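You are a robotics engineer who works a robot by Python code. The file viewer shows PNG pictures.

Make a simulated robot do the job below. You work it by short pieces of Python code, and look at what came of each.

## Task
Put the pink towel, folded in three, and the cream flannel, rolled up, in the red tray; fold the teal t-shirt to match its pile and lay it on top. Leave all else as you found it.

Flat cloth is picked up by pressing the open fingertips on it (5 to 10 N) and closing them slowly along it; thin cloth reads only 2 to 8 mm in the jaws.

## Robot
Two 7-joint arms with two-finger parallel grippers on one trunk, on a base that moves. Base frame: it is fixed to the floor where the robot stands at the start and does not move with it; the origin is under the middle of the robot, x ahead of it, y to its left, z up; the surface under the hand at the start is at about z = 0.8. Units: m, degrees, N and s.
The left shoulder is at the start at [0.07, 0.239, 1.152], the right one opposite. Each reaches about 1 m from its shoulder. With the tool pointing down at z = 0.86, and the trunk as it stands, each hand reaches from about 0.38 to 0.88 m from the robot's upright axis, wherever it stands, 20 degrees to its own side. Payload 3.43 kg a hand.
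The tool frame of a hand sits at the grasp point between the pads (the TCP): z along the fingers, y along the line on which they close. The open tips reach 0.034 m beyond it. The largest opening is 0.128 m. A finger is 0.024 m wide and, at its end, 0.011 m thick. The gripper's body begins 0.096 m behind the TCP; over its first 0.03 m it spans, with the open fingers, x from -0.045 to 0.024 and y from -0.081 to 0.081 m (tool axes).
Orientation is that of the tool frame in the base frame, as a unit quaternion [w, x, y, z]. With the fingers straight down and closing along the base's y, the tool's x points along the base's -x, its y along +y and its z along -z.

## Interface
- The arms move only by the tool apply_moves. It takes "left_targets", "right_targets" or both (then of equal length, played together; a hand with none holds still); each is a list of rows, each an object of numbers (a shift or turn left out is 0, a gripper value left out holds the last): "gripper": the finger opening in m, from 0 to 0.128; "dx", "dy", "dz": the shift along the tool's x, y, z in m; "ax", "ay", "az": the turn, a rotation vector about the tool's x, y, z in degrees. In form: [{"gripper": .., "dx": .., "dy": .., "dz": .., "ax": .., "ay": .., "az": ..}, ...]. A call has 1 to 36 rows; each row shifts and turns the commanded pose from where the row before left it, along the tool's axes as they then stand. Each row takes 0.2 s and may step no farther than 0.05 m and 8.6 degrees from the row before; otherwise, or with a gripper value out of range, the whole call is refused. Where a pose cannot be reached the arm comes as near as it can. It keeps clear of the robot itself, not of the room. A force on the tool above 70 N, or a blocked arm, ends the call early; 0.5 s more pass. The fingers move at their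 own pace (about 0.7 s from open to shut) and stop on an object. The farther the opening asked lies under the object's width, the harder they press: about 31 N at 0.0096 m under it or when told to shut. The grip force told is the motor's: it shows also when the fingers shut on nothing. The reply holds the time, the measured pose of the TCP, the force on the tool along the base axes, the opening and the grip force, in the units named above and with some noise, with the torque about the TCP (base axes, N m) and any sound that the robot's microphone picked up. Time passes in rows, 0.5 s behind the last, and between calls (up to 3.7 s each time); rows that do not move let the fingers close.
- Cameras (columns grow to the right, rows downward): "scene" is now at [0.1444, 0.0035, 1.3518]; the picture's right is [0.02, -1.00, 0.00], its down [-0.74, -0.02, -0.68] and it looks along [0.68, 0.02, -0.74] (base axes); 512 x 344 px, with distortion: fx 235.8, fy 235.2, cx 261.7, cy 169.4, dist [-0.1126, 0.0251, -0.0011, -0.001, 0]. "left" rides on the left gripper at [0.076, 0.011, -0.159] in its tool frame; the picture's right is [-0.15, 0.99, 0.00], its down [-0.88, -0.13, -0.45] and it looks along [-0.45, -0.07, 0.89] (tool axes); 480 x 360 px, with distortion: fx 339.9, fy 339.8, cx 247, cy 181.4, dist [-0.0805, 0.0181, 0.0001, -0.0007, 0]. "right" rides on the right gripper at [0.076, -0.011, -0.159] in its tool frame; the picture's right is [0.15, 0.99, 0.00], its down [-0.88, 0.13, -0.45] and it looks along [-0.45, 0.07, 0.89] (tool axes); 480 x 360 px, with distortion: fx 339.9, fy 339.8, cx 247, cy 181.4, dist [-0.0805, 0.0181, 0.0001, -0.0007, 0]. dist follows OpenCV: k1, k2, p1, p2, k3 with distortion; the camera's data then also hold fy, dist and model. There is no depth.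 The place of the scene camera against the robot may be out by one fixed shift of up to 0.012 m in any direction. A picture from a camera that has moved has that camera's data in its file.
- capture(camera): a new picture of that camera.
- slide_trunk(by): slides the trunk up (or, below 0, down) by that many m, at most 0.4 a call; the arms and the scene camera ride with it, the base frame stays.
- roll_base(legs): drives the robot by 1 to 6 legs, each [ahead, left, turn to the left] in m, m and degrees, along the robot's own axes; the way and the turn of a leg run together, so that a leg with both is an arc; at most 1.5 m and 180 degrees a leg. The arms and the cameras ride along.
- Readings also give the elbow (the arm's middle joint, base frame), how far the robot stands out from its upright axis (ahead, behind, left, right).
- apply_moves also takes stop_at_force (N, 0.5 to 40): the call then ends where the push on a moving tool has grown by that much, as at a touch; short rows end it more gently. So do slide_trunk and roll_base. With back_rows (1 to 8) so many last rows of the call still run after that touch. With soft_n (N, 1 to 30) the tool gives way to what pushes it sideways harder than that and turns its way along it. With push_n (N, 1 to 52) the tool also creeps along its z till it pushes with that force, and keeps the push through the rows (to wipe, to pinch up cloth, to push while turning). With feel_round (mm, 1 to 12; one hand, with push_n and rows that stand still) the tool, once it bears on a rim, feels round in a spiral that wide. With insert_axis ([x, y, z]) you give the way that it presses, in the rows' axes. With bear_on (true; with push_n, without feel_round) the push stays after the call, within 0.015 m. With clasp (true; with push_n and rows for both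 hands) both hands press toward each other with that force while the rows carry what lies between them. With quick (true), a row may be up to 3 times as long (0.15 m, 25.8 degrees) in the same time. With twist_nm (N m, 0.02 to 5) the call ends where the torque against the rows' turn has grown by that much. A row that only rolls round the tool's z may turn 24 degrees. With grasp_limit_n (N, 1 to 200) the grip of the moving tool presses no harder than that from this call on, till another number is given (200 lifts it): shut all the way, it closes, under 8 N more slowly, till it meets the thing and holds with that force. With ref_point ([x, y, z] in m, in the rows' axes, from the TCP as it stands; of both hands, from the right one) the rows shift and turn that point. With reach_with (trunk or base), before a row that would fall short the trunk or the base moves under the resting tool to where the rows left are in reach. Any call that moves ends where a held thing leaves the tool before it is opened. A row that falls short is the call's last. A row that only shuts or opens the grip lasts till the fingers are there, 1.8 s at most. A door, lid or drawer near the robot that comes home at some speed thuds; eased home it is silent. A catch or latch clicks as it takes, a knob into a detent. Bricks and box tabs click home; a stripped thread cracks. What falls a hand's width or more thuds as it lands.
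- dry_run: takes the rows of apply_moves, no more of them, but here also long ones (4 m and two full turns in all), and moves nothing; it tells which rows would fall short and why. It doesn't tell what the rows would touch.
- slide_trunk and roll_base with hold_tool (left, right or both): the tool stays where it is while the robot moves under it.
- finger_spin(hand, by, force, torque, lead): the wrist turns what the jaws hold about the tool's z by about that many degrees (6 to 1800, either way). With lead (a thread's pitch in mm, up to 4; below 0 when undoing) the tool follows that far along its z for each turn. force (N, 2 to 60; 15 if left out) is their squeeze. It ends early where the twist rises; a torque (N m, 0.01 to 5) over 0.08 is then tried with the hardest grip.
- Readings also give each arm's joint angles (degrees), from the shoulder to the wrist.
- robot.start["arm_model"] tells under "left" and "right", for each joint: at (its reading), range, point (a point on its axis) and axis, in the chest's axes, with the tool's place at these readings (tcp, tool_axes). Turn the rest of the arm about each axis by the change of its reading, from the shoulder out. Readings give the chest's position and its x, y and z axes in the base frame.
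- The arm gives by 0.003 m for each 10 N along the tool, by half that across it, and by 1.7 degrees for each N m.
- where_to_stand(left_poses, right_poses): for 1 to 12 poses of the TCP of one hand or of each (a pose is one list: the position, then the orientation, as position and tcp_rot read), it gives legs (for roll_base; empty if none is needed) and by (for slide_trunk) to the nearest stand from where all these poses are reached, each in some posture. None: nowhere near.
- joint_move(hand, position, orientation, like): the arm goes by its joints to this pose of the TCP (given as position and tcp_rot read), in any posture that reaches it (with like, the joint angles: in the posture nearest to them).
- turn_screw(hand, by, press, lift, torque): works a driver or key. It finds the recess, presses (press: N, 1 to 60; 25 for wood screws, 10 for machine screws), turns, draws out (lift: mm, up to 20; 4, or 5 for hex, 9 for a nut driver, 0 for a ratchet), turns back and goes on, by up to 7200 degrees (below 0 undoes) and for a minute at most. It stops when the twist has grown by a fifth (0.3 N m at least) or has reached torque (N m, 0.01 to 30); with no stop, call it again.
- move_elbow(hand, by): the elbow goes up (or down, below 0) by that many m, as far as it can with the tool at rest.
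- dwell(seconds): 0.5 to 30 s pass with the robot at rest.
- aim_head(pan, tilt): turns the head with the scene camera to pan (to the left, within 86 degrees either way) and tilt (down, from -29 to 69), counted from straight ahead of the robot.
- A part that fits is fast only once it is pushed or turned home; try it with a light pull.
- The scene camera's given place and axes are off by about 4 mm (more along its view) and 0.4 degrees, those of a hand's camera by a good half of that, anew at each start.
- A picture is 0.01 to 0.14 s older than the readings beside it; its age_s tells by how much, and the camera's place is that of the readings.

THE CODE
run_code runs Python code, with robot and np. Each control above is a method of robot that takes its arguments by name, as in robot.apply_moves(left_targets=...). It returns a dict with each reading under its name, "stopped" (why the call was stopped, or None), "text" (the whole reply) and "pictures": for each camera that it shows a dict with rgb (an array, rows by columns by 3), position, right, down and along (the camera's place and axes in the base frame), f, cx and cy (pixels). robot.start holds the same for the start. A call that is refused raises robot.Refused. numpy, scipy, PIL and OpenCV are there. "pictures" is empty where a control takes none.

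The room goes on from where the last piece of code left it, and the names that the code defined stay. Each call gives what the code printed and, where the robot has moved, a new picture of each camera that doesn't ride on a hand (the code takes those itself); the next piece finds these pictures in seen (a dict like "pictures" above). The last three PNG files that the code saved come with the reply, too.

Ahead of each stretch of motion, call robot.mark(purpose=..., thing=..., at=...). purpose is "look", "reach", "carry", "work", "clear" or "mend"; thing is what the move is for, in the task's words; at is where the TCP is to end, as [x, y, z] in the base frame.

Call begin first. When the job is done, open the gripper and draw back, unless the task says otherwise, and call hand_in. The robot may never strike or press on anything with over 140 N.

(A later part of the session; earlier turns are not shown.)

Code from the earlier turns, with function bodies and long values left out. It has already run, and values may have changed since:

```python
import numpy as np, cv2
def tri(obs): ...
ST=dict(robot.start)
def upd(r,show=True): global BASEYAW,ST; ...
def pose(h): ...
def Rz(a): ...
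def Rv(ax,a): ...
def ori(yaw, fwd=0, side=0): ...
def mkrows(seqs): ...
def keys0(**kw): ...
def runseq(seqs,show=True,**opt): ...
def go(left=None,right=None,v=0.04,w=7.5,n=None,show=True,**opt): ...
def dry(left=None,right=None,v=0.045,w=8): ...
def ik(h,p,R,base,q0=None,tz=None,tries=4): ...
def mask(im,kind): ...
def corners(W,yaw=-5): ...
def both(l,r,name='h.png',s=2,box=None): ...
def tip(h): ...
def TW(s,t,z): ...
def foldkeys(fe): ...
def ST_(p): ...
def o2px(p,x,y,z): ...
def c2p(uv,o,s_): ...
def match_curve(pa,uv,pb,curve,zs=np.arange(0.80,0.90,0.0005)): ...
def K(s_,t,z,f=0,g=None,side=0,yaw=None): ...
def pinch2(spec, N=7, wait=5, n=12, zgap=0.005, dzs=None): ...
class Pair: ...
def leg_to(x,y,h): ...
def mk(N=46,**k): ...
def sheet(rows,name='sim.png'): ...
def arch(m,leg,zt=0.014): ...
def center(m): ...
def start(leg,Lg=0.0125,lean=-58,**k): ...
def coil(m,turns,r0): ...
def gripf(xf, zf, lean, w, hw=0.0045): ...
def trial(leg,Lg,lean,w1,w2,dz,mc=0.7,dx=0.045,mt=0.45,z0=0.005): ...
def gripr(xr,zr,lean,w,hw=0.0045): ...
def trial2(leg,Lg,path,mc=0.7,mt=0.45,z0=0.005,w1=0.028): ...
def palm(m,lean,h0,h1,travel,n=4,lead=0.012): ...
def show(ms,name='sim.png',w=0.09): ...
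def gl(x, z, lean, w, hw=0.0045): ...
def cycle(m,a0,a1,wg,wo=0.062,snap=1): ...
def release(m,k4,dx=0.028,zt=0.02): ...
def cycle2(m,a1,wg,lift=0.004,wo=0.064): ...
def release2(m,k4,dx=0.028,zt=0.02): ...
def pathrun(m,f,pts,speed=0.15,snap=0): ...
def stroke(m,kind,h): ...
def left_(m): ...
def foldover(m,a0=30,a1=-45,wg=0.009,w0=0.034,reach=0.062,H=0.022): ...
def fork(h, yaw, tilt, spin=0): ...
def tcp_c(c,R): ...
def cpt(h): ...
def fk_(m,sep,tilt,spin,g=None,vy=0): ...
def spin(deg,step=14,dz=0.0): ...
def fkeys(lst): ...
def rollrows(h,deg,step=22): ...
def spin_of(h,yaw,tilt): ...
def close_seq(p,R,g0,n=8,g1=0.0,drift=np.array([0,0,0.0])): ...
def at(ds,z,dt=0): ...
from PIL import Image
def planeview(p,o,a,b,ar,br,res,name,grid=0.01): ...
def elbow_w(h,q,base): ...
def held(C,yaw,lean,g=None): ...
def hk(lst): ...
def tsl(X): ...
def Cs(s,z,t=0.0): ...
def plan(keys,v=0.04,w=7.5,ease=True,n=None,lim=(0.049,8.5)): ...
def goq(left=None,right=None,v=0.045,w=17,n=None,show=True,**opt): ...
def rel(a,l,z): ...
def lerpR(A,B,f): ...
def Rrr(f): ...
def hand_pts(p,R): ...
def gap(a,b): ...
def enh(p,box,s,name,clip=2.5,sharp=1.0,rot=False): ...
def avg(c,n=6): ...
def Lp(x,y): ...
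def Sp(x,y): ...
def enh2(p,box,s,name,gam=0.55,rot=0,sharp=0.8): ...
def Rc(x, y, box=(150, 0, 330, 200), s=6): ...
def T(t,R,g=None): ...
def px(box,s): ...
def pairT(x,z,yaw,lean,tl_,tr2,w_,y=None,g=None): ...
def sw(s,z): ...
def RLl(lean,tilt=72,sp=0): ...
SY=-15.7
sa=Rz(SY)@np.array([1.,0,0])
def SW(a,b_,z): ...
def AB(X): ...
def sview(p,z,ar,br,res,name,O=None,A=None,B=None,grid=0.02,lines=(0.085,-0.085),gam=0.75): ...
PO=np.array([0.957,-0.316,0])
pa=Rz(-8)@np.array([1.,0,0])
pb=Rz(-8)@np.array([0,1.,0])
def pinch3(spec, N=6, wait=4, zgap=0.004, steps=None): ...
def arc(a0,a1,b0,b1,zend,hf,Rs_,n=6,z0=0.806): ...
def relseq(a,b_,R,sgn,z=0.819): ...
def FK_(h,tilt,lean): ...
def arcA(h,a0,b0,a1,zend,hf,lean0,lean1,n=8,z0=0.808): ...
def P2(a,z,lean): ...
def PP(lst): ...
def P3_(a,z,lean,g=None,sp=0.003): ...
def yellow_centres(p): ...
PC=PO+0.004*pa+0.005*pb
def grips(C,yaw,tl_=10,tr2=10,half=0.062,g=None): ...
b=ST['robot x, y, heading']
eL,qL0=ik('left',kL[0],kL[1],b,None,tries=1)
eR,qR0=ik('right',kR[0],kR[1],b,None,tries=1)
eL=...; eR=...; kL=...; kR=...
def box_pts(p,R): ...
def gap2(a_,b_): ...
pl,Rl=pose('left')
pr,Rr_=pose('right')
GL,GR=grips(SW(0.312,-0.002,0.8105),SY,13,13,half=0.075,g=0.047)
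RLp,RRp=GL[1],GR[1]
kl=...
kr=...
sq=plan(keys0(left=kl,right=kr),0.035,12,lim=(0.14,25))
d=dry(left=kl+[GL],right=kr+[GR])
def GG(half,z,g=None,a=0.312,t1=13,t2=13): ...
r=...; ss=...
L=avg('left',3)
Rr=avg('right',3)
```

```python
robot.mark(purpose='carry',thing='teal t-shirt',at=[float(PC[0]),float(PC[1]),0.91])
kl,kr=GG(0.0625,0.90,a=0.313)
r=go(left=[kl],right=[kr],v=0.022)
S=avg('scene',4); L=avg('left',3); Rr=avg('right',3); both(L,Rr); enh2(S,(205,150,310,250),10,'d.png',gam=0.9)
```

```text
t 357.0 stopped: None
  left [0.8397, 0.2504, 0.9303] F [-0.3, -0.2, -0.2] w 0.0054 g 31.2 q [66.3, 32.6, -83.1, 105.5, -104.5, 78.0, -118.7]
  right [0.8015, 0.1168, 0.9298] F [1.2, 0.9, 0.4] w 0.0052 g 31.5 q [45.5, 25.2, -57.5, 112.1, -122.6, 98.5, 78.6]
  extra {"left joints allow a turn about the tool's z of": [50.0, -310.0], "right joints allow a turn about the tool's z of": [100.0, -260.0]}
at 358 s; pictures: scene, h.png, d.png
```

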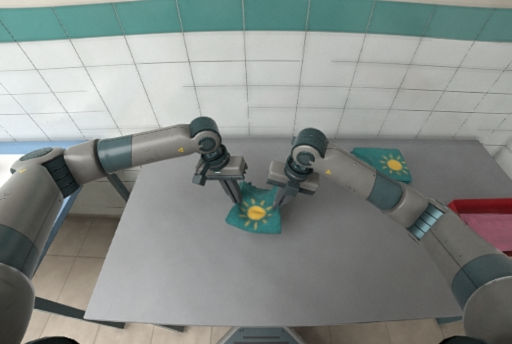

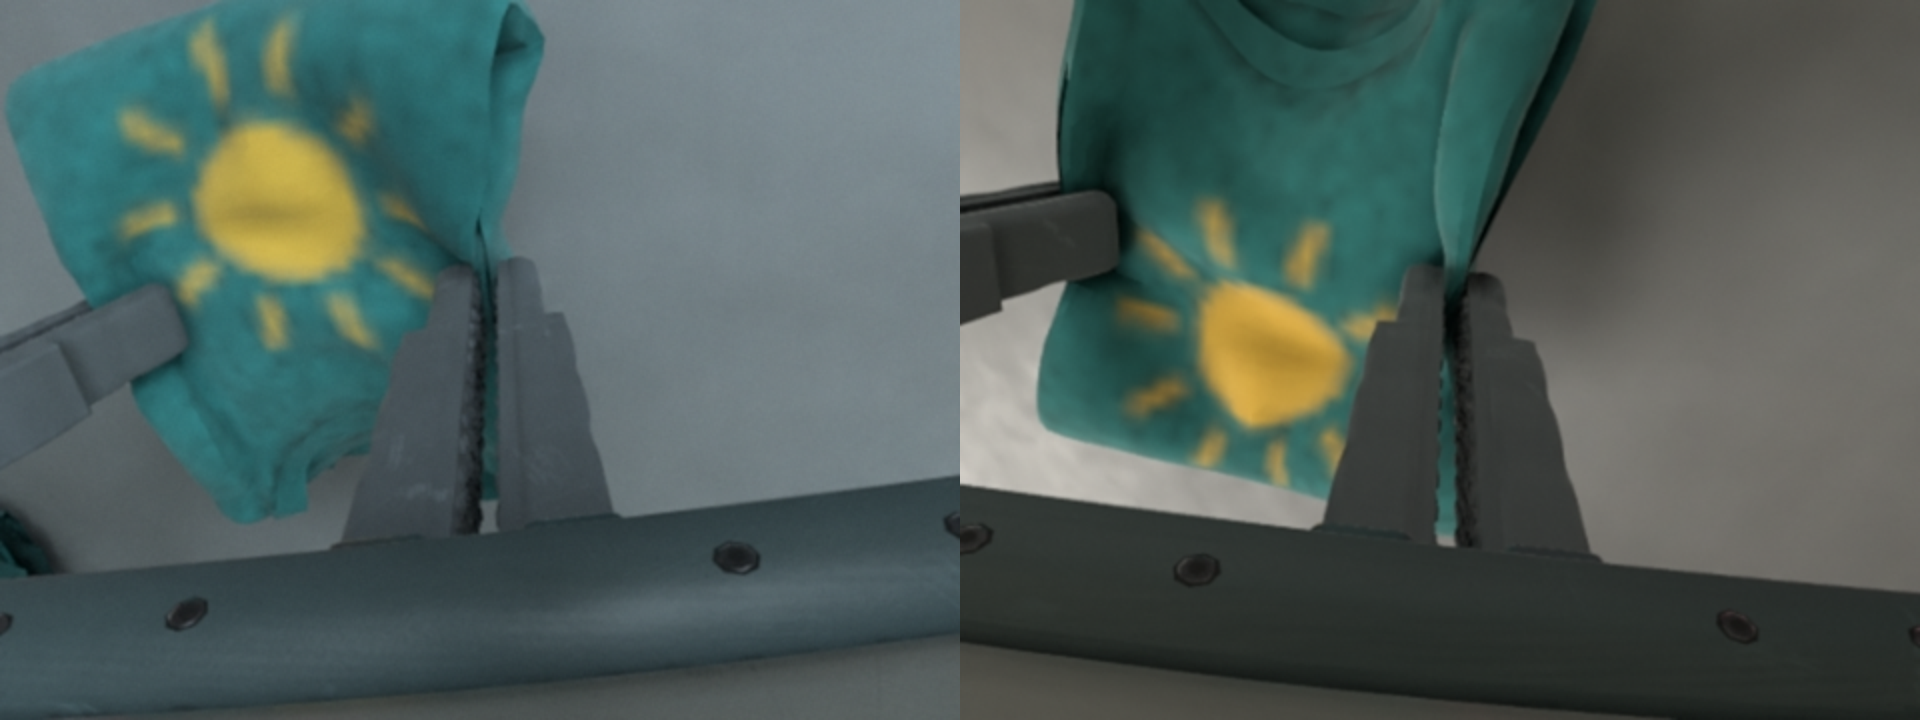

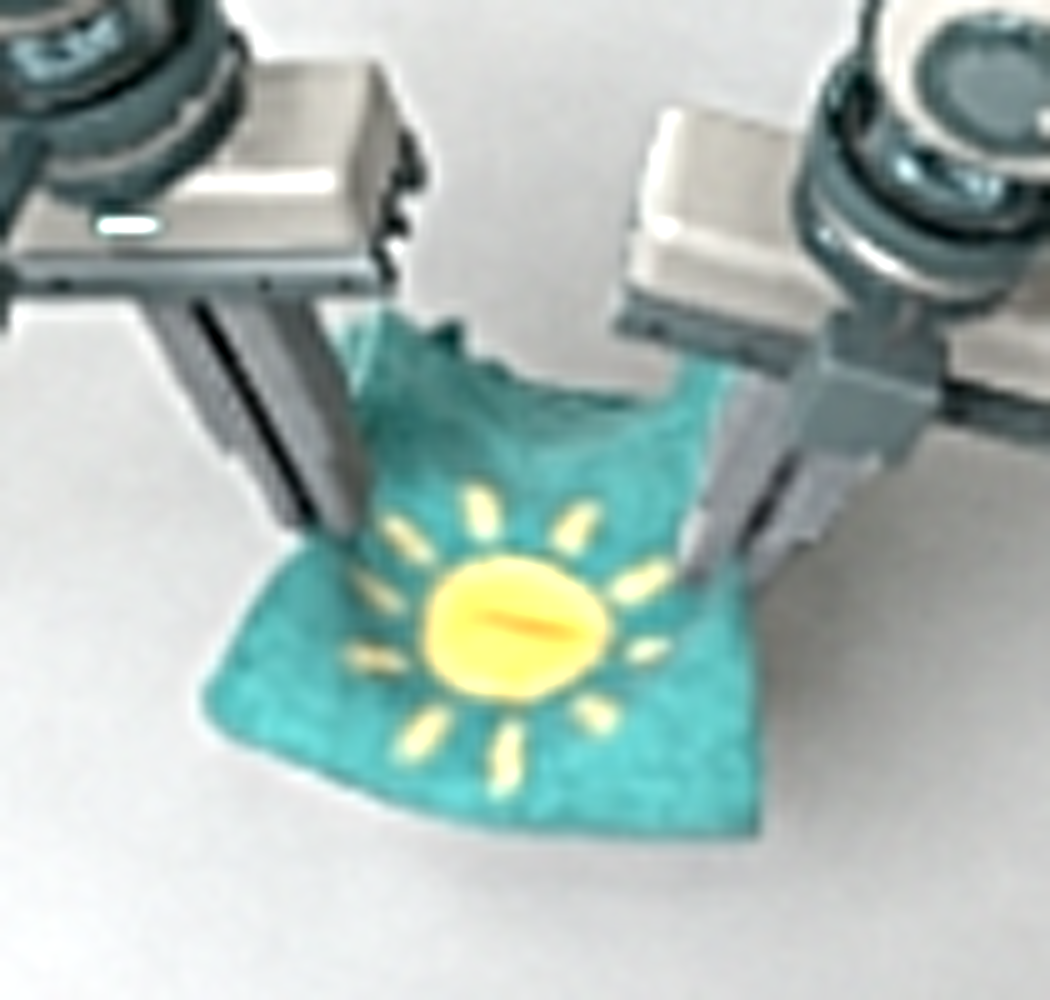

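```python
b0=ST['robot x, y, heading']; b1=(0.245,-0.19,6)
C0=(tip('left')+tip('right'))/2; Ct=PC+[0,0,0.95]
Cpre=Rz(b0[2]-b1[2])@(Ct-[b1[0],b1[1],0])+[b0[0],b0[1],0]; ypre=82+b0[2]-b1[2]
ks=[grips(C0+(Cpre-C0)*np.array([f,f,min(1,1.6*f)]),SY+(ypre-SY)*f,13+6*f,13-7*f,0.0625) for f in (0.2,0.4,0.6,0.8,1.0)]
kl=[k[0] for k in ks]; kr=[k[1] for k in ks]
low=grips(Cpre+[0,0,-0.08],ypre,19,6,0.0625); out=grips(Cpre+[0,0,-0.06],ypre,19,6,0.10)
print([round(gap2(*k),3) for k in ks])
d=dry(left=kl+[low[0],out[0]],right=kr+[low[1],out[1]])
if 'every row' in d['text']:
    r=go(left=kl,right=kr,v=0.03,w=6.5)
    print({k:ST[k] for k in ST if 'elbow' in k})
    if not r['stopped']:
        r=upd(robot.roll_base(legs=[leg_to(*b1)])); print(ST['robot x, y, heading'],tip('left'),tip('right'))
    S=avg('scene',4); L=avg('left',3); Rr=avg('right',3); both(L,Rr)
```

```text
[np.float64(0.049), np.float64(0.048), np.float64(0.048), np.float64(0.048), np.float64(0.048)]
14 rows: right hand would fall short: row 14 (row 14: the arm is stretched; short by 0.006 m and 0.0 degrees; the last pose is in reach with the trunk moved by -0.05 m; with reach_with the robot looks for a place from which the rows are in reach)
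at 358 s; pictures: scene
```

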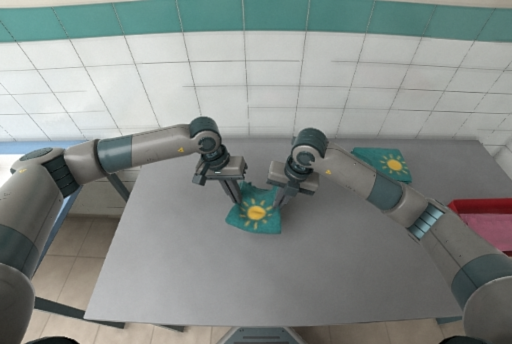

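```python
b1=(0.246,-0.19,8)
Cpre=Rz(b0[2]-b1[2])@(Ct-[b1[0],b1[1],0])+[b0[0],b0[1],0]; ypre=82+b0[2]-b1[2]
ks=[grips(C0+(Cpre-C0)*np.array([f,f,min(1,1.6*f)]),SY+(ypre-SY)*f,13+6*f,13-7*f,0.0625) for f in (0.2,0.4,0.6,0.8,1.0)]
kl=[k[0] for k in ks]; kr=[k[1] for k in ks]
low=grips(Cpre+[0,0,-0.08],ypre,19,6,0.0625); out=grips(Cpre+[0,0,-0.06],ypre,15,1,0.10)
d=dry(left=kl+[low[0],out[0]],right=kr+[low[1],out[1]])
if 'every row' in d['text']:
    r=go(left=kl,right=kr,v=0.03,w=6.5)
    print({k:ST[k] for k in ST if 'elbow' in k})
    if not r['stopped']:
        r=upd(robot.roll_base(legs=[leg_to(*b1)])); print(ST['robot x, y, heading'],tip('left'),tip('right'))
    S=avg('scene',4); L=avg('left',3); Rr=avg('right',3); both(L,Rr)
```

```text
14 rows: every row is in reach
t 361.8 stopped: None
  left [0.8847, -0.0367, 0.9803] F [0.0, 0.5, 0.1] w 0.0052 g 30.9 q [67.6, -7.9, -78.7, 77.2, -132.6, 90.0, -25.9]
  right [1.0141, -0.089, 0.9828] F [0.2, -0.6, 0.3] w 0.0052 g 31.0 q [72.8, 22.4, -67.6, 54.2, -107.9, 97.0, -45.8]
  extra {"left joints allow a turn about the tool's z of": [160.0, -220.0], "right joints allow a turn about the tool's z of": [220.0, -120.0]}
{'left_elbow': [0.762, 0.327, 1.172], 'right_elbow': [0.707, -0.193, 1.217]}
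t 365.0 stopped: None
  left [0.8862, -0.316, 0.9806] F [-0.1, 0.9, 0.3] w 0.005 g 31.3 q [67.6, -7.9, -78.7, 77.3, -132.6, 90.1, -25.8]
  right [1.0245, -0.336, 0.9825] F [1.0, -0.3, 0.5] w 0.0052 g 31.2 q [72.7, 22.6, -67.6, 54.5, -107.9, 97.1, -45.7]
[0.2416, -0.1985, 7.5] [ 0.89716448 -0.31750049  0.94845146] [ 1.02093127 -0.33540436  0.94869306]
at 365 s; pictures: scene, h.png
```

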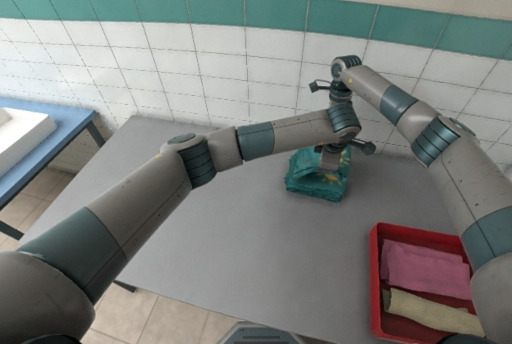

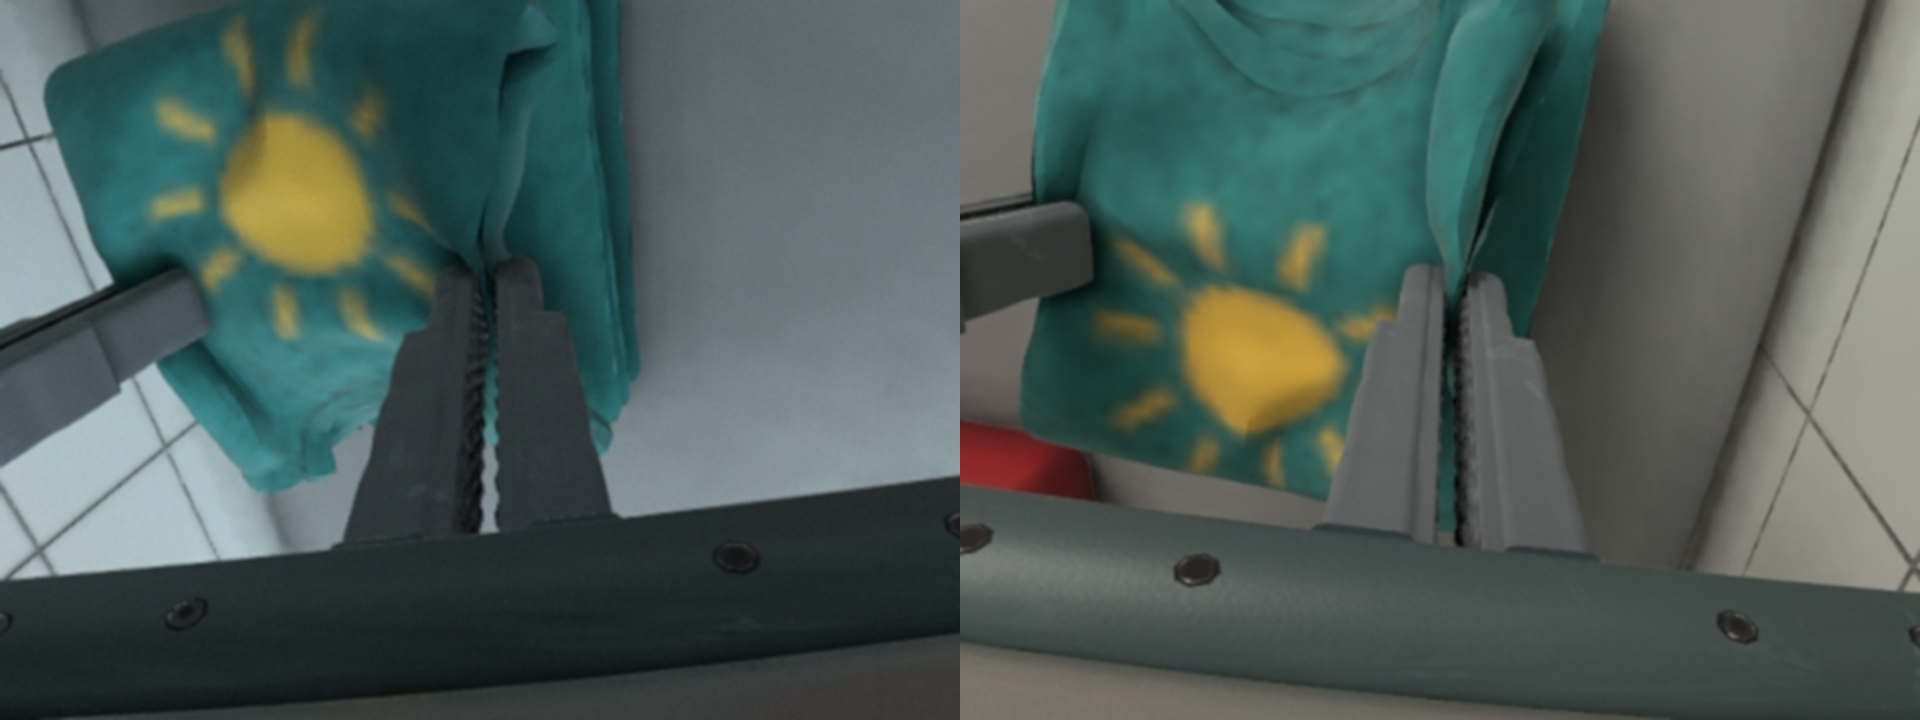

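```python
S=avg('scene',8); L=avg('left',4); Rr=avg('right',4)
enh2(S,(270,125,370,215),11,'d.png',gam=0.7)
ims=[sview(p_,0.86,(-0.14,0.14),(-0.16,0.16),0.0005,None,PO,pa,pb,lines=()) for p_ in (L,Rr,S)]
Image.fromarray(np.hstack(ims)).save('c.png')
def PAB(X): X=np.array(X,float); return np.round([(X-PO)@pa,(X-PO)@pb,X[2]],3)
print(PAB(tip('left')),PAB(tip('right')))
yl=yellow_centres(L); yr=yellow_centres(Rr)
for cl,al in yl:
    best=None
    for cr,ar in yr:
        X,e=tri([(L,*cl),(Rr,*cr)]); er=np.abs(e).max()
        if 0.88<X[2]<0.99 and (best is None or er<best[0]) and 0.3<al/ar<3: best=(er,X,al,ar)
    if best: print(round(best[0],1),PAB(best[1]),best[2:])
print('neck',PAB(tri([(L,345/2,395/2),(Rr,(1320-960)/2,97/2)])[0]))
```

```text
[-0.059 -0.01   0.948] [ 0.066 -0.01   0.949]
2.2 [-0.015 -0.086  0.952] (np.int32(29), np.int32(69))
0.1 [ 0.026 -0.088  0.927] (np.int32(38), np.int32(120))
2.8 [ 0.032 -0.072  0.952] (np.int32(134), np.int32(120))
1.7 [-0.032 -0.066  0.954] (np.int32(24), np.int32(71))
1.7 [ 0.003 -0.045  0.947] (np.int32(4269), np.int32(4276))
4.2 [ 0.02  -0.056  0.982] (np.int32(110), np.int32(54))
2.2 [ 0.04  -0.024  0.952] (np.int32(95), np.int32(146))
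8.3 [-0.036 -0.027  0.96 ] (np.int32(16), np.int32(39))
2.3 [ 0.018 -0.005  0.951] (np.int32(90), np.int32(293))
0.4 [-0.022 -0.009  0.967] (np.int32(31), np.int32(84))
neck [0.016 0.039 0.933]
at 365 s; pictures: d.png, c.png
```

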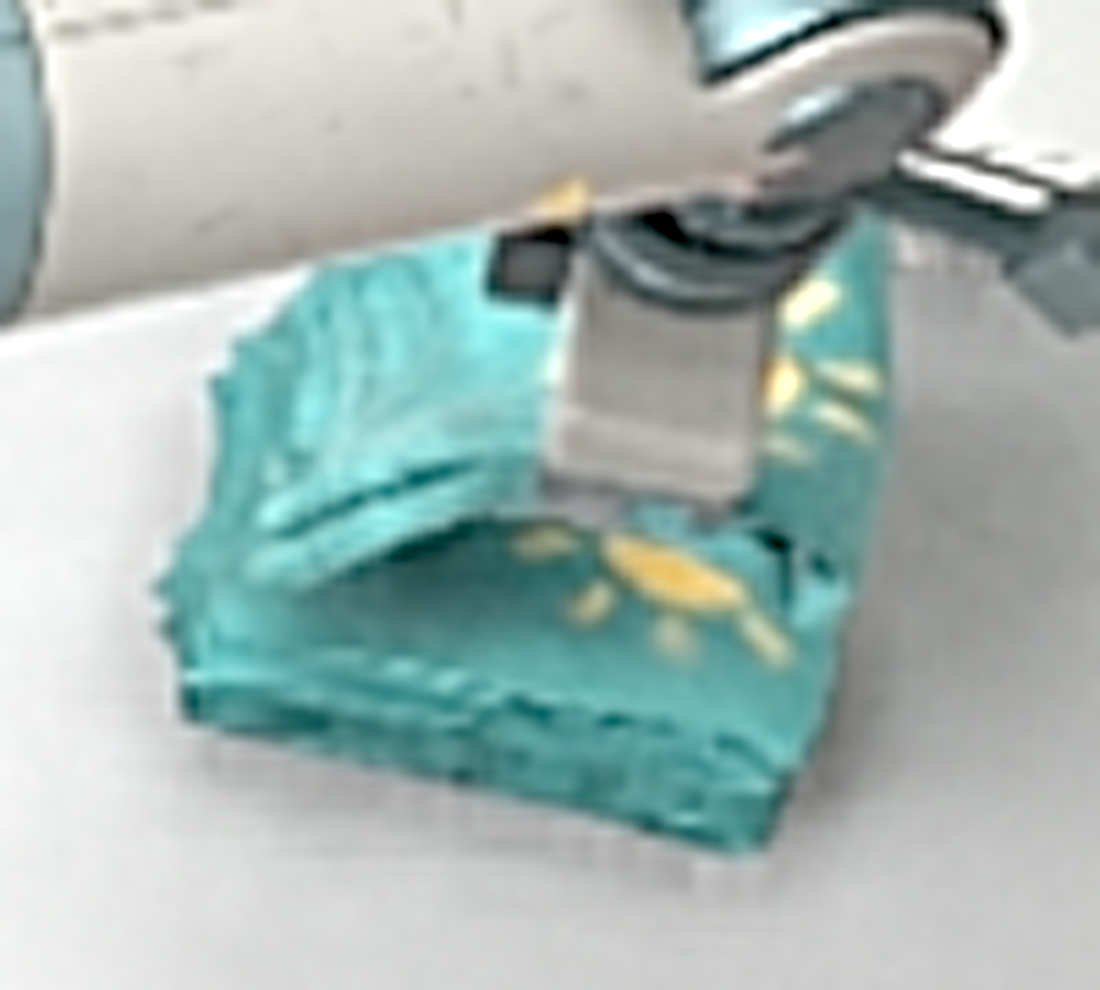

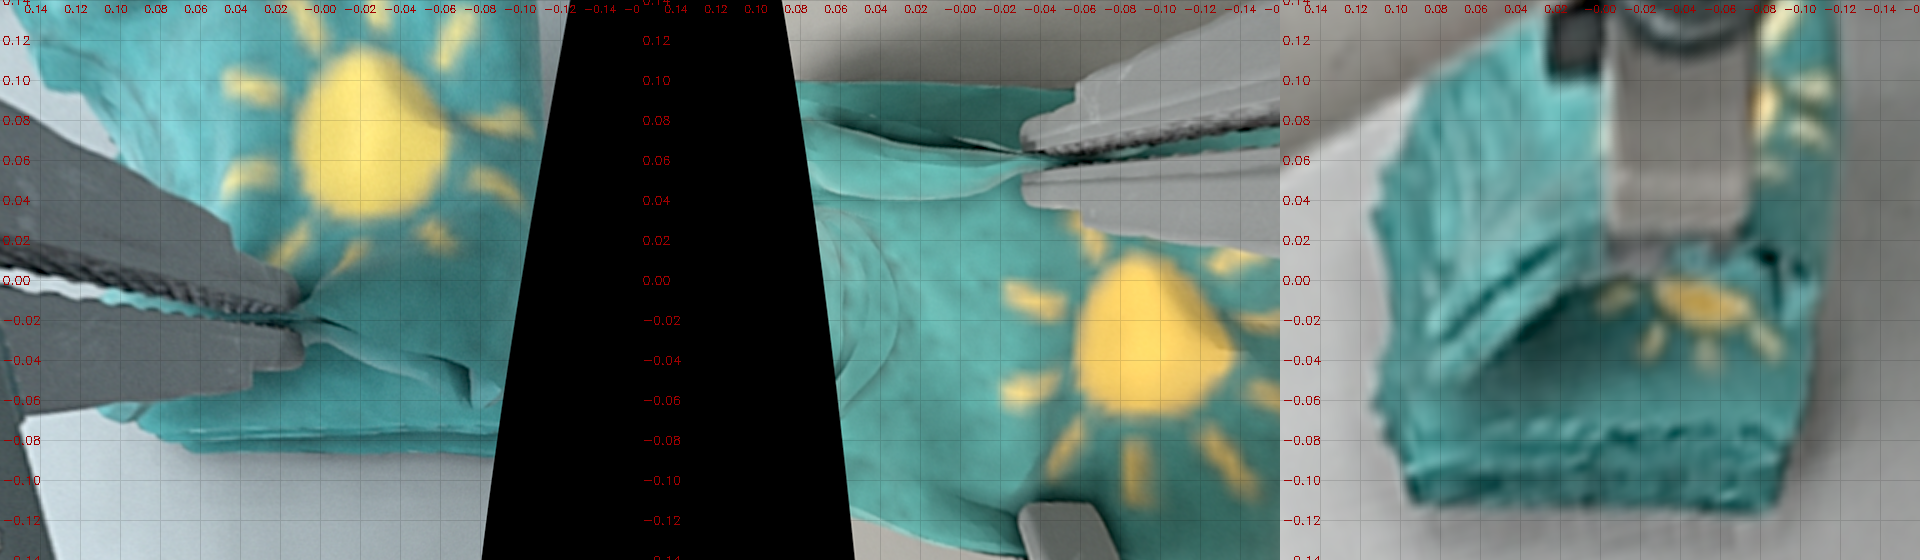

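```python
def PW(a,b_,z): return PO+a*pa+b_*pb+np.array([0,0,z])
def GP(b_,z,pitch=0,t1=19,t2=6,half=0.0625,g=None,a=0.011):
    C=PW(a,b_,z); ks=grips(C,82,t1,t2,half,g); Q=Rv(pa,pitch)
    return [(C+Q@(k[0]-C),Q@k[1],k[2]) for k in ks]
ks=[GP(0.010,0.928,5),GP(0.013,0.905,7),GP(0.008,0.887,4),GP(0.003,0.872,0)]
kl=[k[0] for k in ks]; kr=[k[1] for k in ks]
d=dry(left=kl,right=kr)
if 'every row' in d['text']:
    robot.mark(purpose='carry',thing='teal t-shirt',at=[float(v) for v in PW(0.011,0.003,0.905)])
    r=go(left=kl,right=kr,v=0.012,w=4)
    S=avg('scene',6); L=avg('left',3); Rr=avg('right',3); both(L,Rr); enh2(S,(270,125,370,215),11,'d.png',gam=0.7)
```

```text
3 rows: every row is in reach
t 367.3 stopped: None
  left [0.8947, -0.3033, 0.9064] F [-0.5, 1.1, 4.1] w 0.005 g 30.8 q [63.2, -7.1, -82.7, 72.0, -135.7, 81.9, -27.6]
  right [1.034, -0.3221, 0.9078] F [1.4, 0.3, 4.0] w 0.0052 g 30.8 q [69.5, 16.9, -69.7, 42.4, -110.0, 89.2, -51.5]
  extra {"left joints allow a turn about the tool's z of": [160.0, -220.0], "right joints allow a turn about the tool's z of": [230.0, -120.0]}
at 367 s; pictures: scene, h.png, d.png
```

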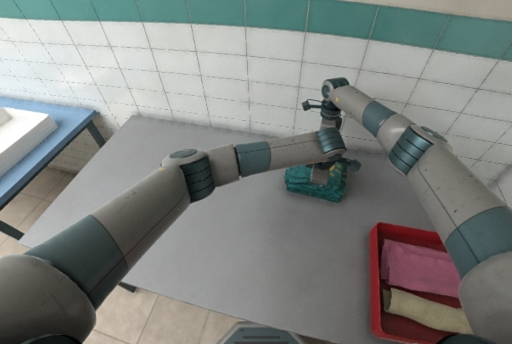

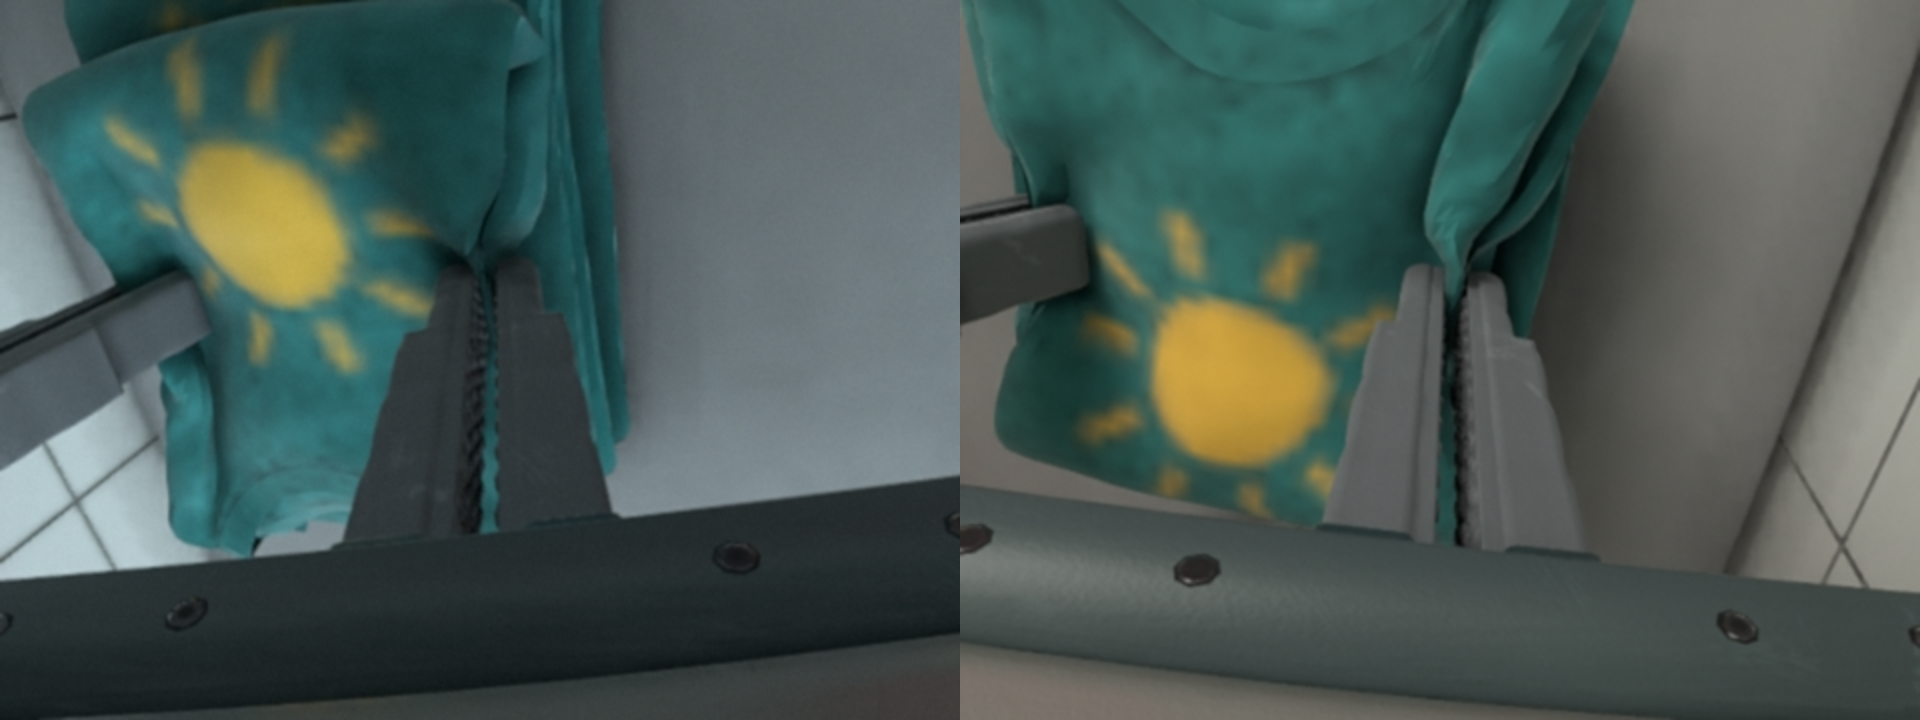

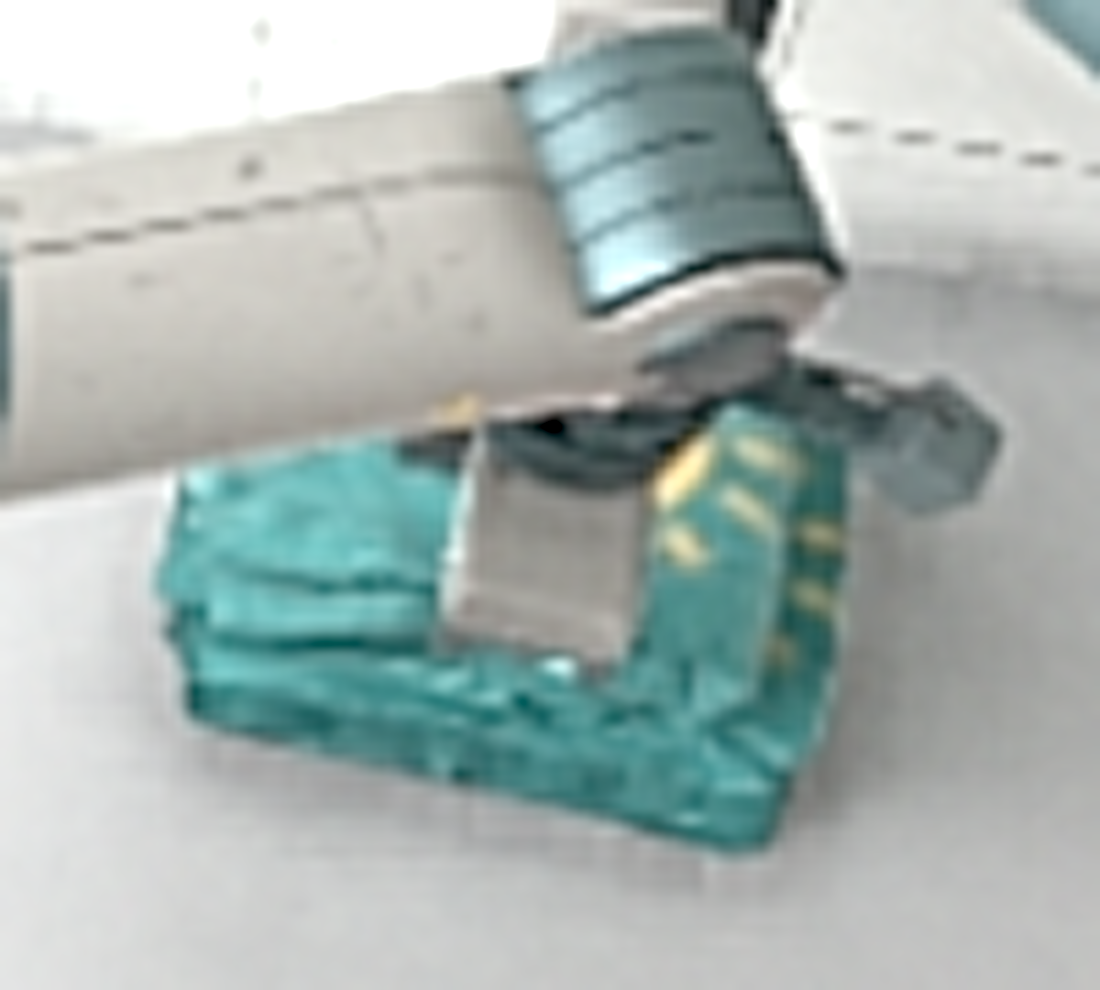

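```python
ims=[sview(p_,z_,(-0.14,0.14),(-0.16,0.16),0.0005,None,PO,pa,pb,lines=()) for p_,z_ in ((L,0.885),(Rr,0.885),(S,0.885))]
Image.fromarray(np.hstack(ims)).save('c.png')
fs=px((270,125),11)
for nm,a_,b_ in [('fold far corner',(25,100),(740,405)),('fold near corner',(540,40),(735,715))]:
    X,e=tri([(L,a_[0]/2,a_[1]/2),(S,*fs(*b_))]); print(nm,PAB(X),e)
yl=yellow_centres(L); yr=yellow_centres(Rr)
cl=max(yl,key=lambda t:t[1])[0]; cr=max(yr,key=lambda t:t[1])[0]; print('sun',PAB(tri([(L,*cl),(Rr,*cr)])[0]))
print('near fold corner L/R',PAB(tri([(L,520/2,10/2),(Rr,(1003-960)/2,440/2)])[0]))
```

```text
fold far corner [-0.012 -0.062  0.957] [array([37.9, 26.3]), array([ 4.1, -1.8])]
fold near corner [-0.078 -0.069  0.879] [array([ 1.5, -5. ]), array([-0.6, -0.4])]
sun [ 0.011 -0.028  0.891]
near fold corner L/R [-0.077 -0.073  0.888]
at 367 s; pictures: c.png
```

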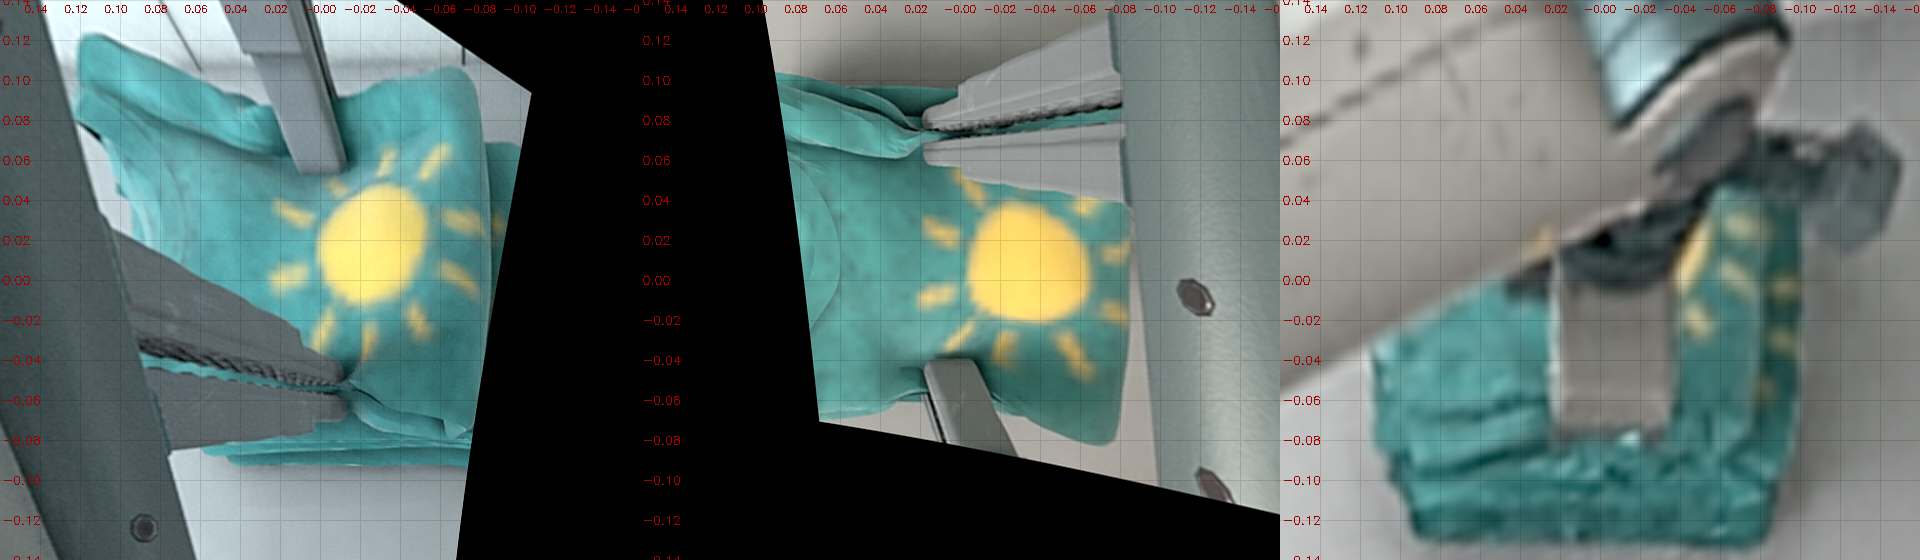

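```python
lst=[(0.876,19,6,0.064,0.014),(0.879,19,6,0.069,0.026),(0.883,18,5,0.078,0.036),(0.887,17,3,0.091,None),(0.890,16,1,0.104,None),(0.897,15,-1,0.114,None),(0.915,15,-3,0.117,None),(0.94,15,-4,0.117,None)]
ss=[GP(0.003,z,0,t1,t2,hf,g) for z,t1,t2,hf,g in lst]; sq={'left':[s_[0] for s_ in ss],'right':[s_[1] for s_ in ss]}
print([round(gap2(*s_),3) for s_ in ss], max(box_pts(*ss[-3][1][:2])[:,0]))
d=robot.dry_run(**mkrows(sq)); print(d['text'])
if 'every row' in d['text']:
    robot.mark(purpose='clear',thing='teal t-shirt',at=[float(v) for v in ss[-1][0][0]])
    r=runseq(sq)
    S=avg('scene',6); L=avg('left',4); Rr=avg('right',4); both(L,Rr); enh2(S,(270,125,370,215),11,'d.png',gam=0.7)
```

```text
[np.float64(0.051), np.float64(0.061), np.float64(0.074), np.float64(0.093), np.float64(0.112), np.float64(0.124), np.float64(0.124), np.float64(0.122)] 1.1506125393944955
every row is in reach
t 369.8 stopped: None
  left [0.8447, -0.2977, 0.9714] F [-0.4, 0.9, 0.1] w 0.036 g 0.1 q [66.1, -5.1, -79.0, 84.5, -129.5, 94.4, -22.1]
  right [1.0812, -0.3319, 0.9722] F [0.1, -0.4, 0.0] w 0.036 g 0.0 q [74.5, 19.1, -70.8, 46.3, -112.8, 86.5, -49.7]
  extra {"left joints allow a turn about the tool's z of": [160.0, -220.0], "right joints allow a turn about the tool's z of": [230.0, -120.0]}
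at 370 s; pictures: scene, h.png, d.png
```

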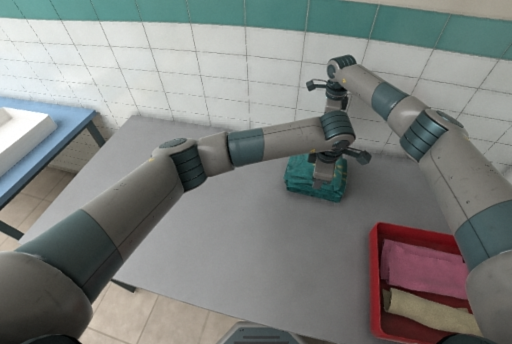

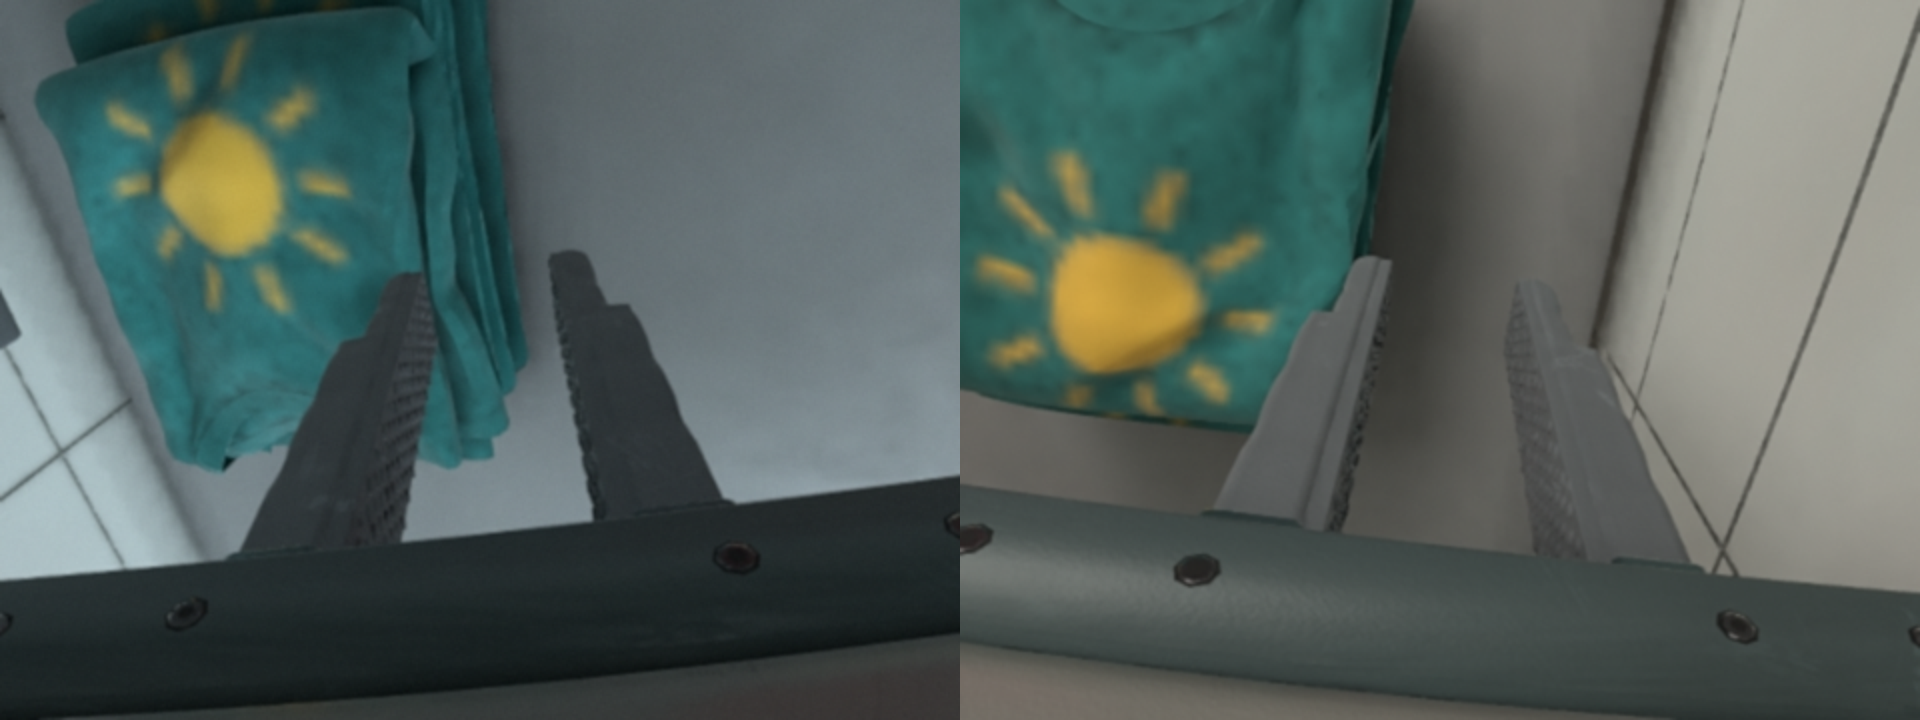

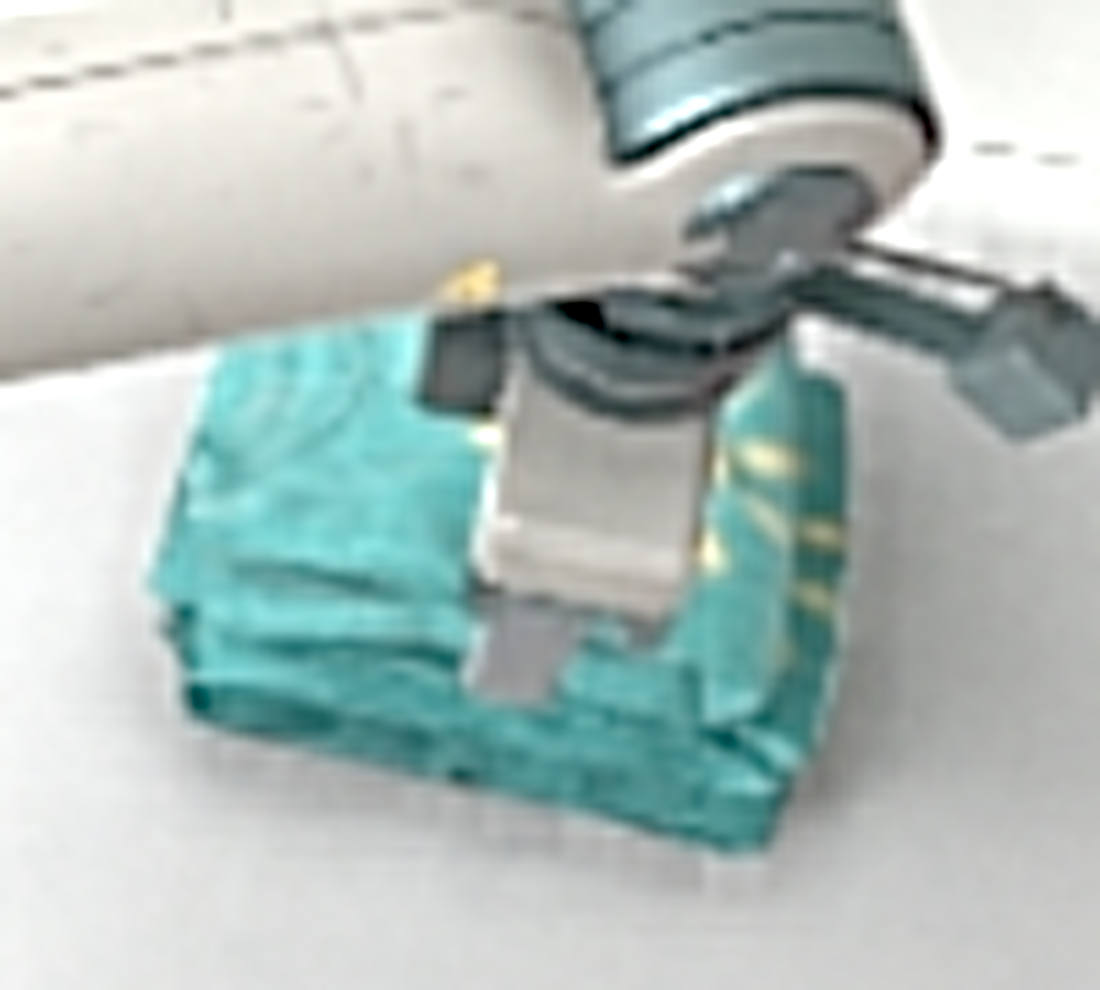

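```python
def rays3d(L,Rr,zr=(0.86,0.95)):
    yl=yellow_centres(L); yr=yellow_centres(Rr)
    for cl,al in yl:
        best=None
        for cr,ar in yr:
            X,e=tri([(L,*cl),(Rr,*cr)]); er=np.abs(e).max()
            if zr[0]<X[2]<zr[1] and (best is None or er<best[0]) and 0.2<al/ar<5: best=(er,X,al,ar)
        if best and best[0]<4: print(round(best[0],1),PAB(best[1]),int(best[2]),int(best[3]))
rays3d(L,Rr)
ims=[sview(p_,z_,(-0.14,0.14),(-0.16,0.16),0.0005,None,PO,pa,pb,lines=()) for p_,z_ in ((L,0.885),(Rr,0.885),(S,0.885))]
Image.fromarray(np.hstack(ims)).save('c.png')
enh2(L,(0,0,280,250),5,'e.png',gam=0.8,rot=1)
```

```text
0.2 [ 0.036 -0.074  0.873] 42 167
1.7 [-0.028 -0.055  0.899] 110 161
1.7 [ 0.043 -0.06   0.899] 54 167
1.6 [ 0.011 -0.032  0.897] 3001 4073
2.2 [-0.031 -0.026  0.893] 79 195
0.2 [ 0.011 -0.044  0.941] 38 21
1.9 [-0.022 -0.003  0.892] 64 129
0.4 [-0.011  0.006  0.915] 48 129
at 370 s; pictures: c.png, e.png
```

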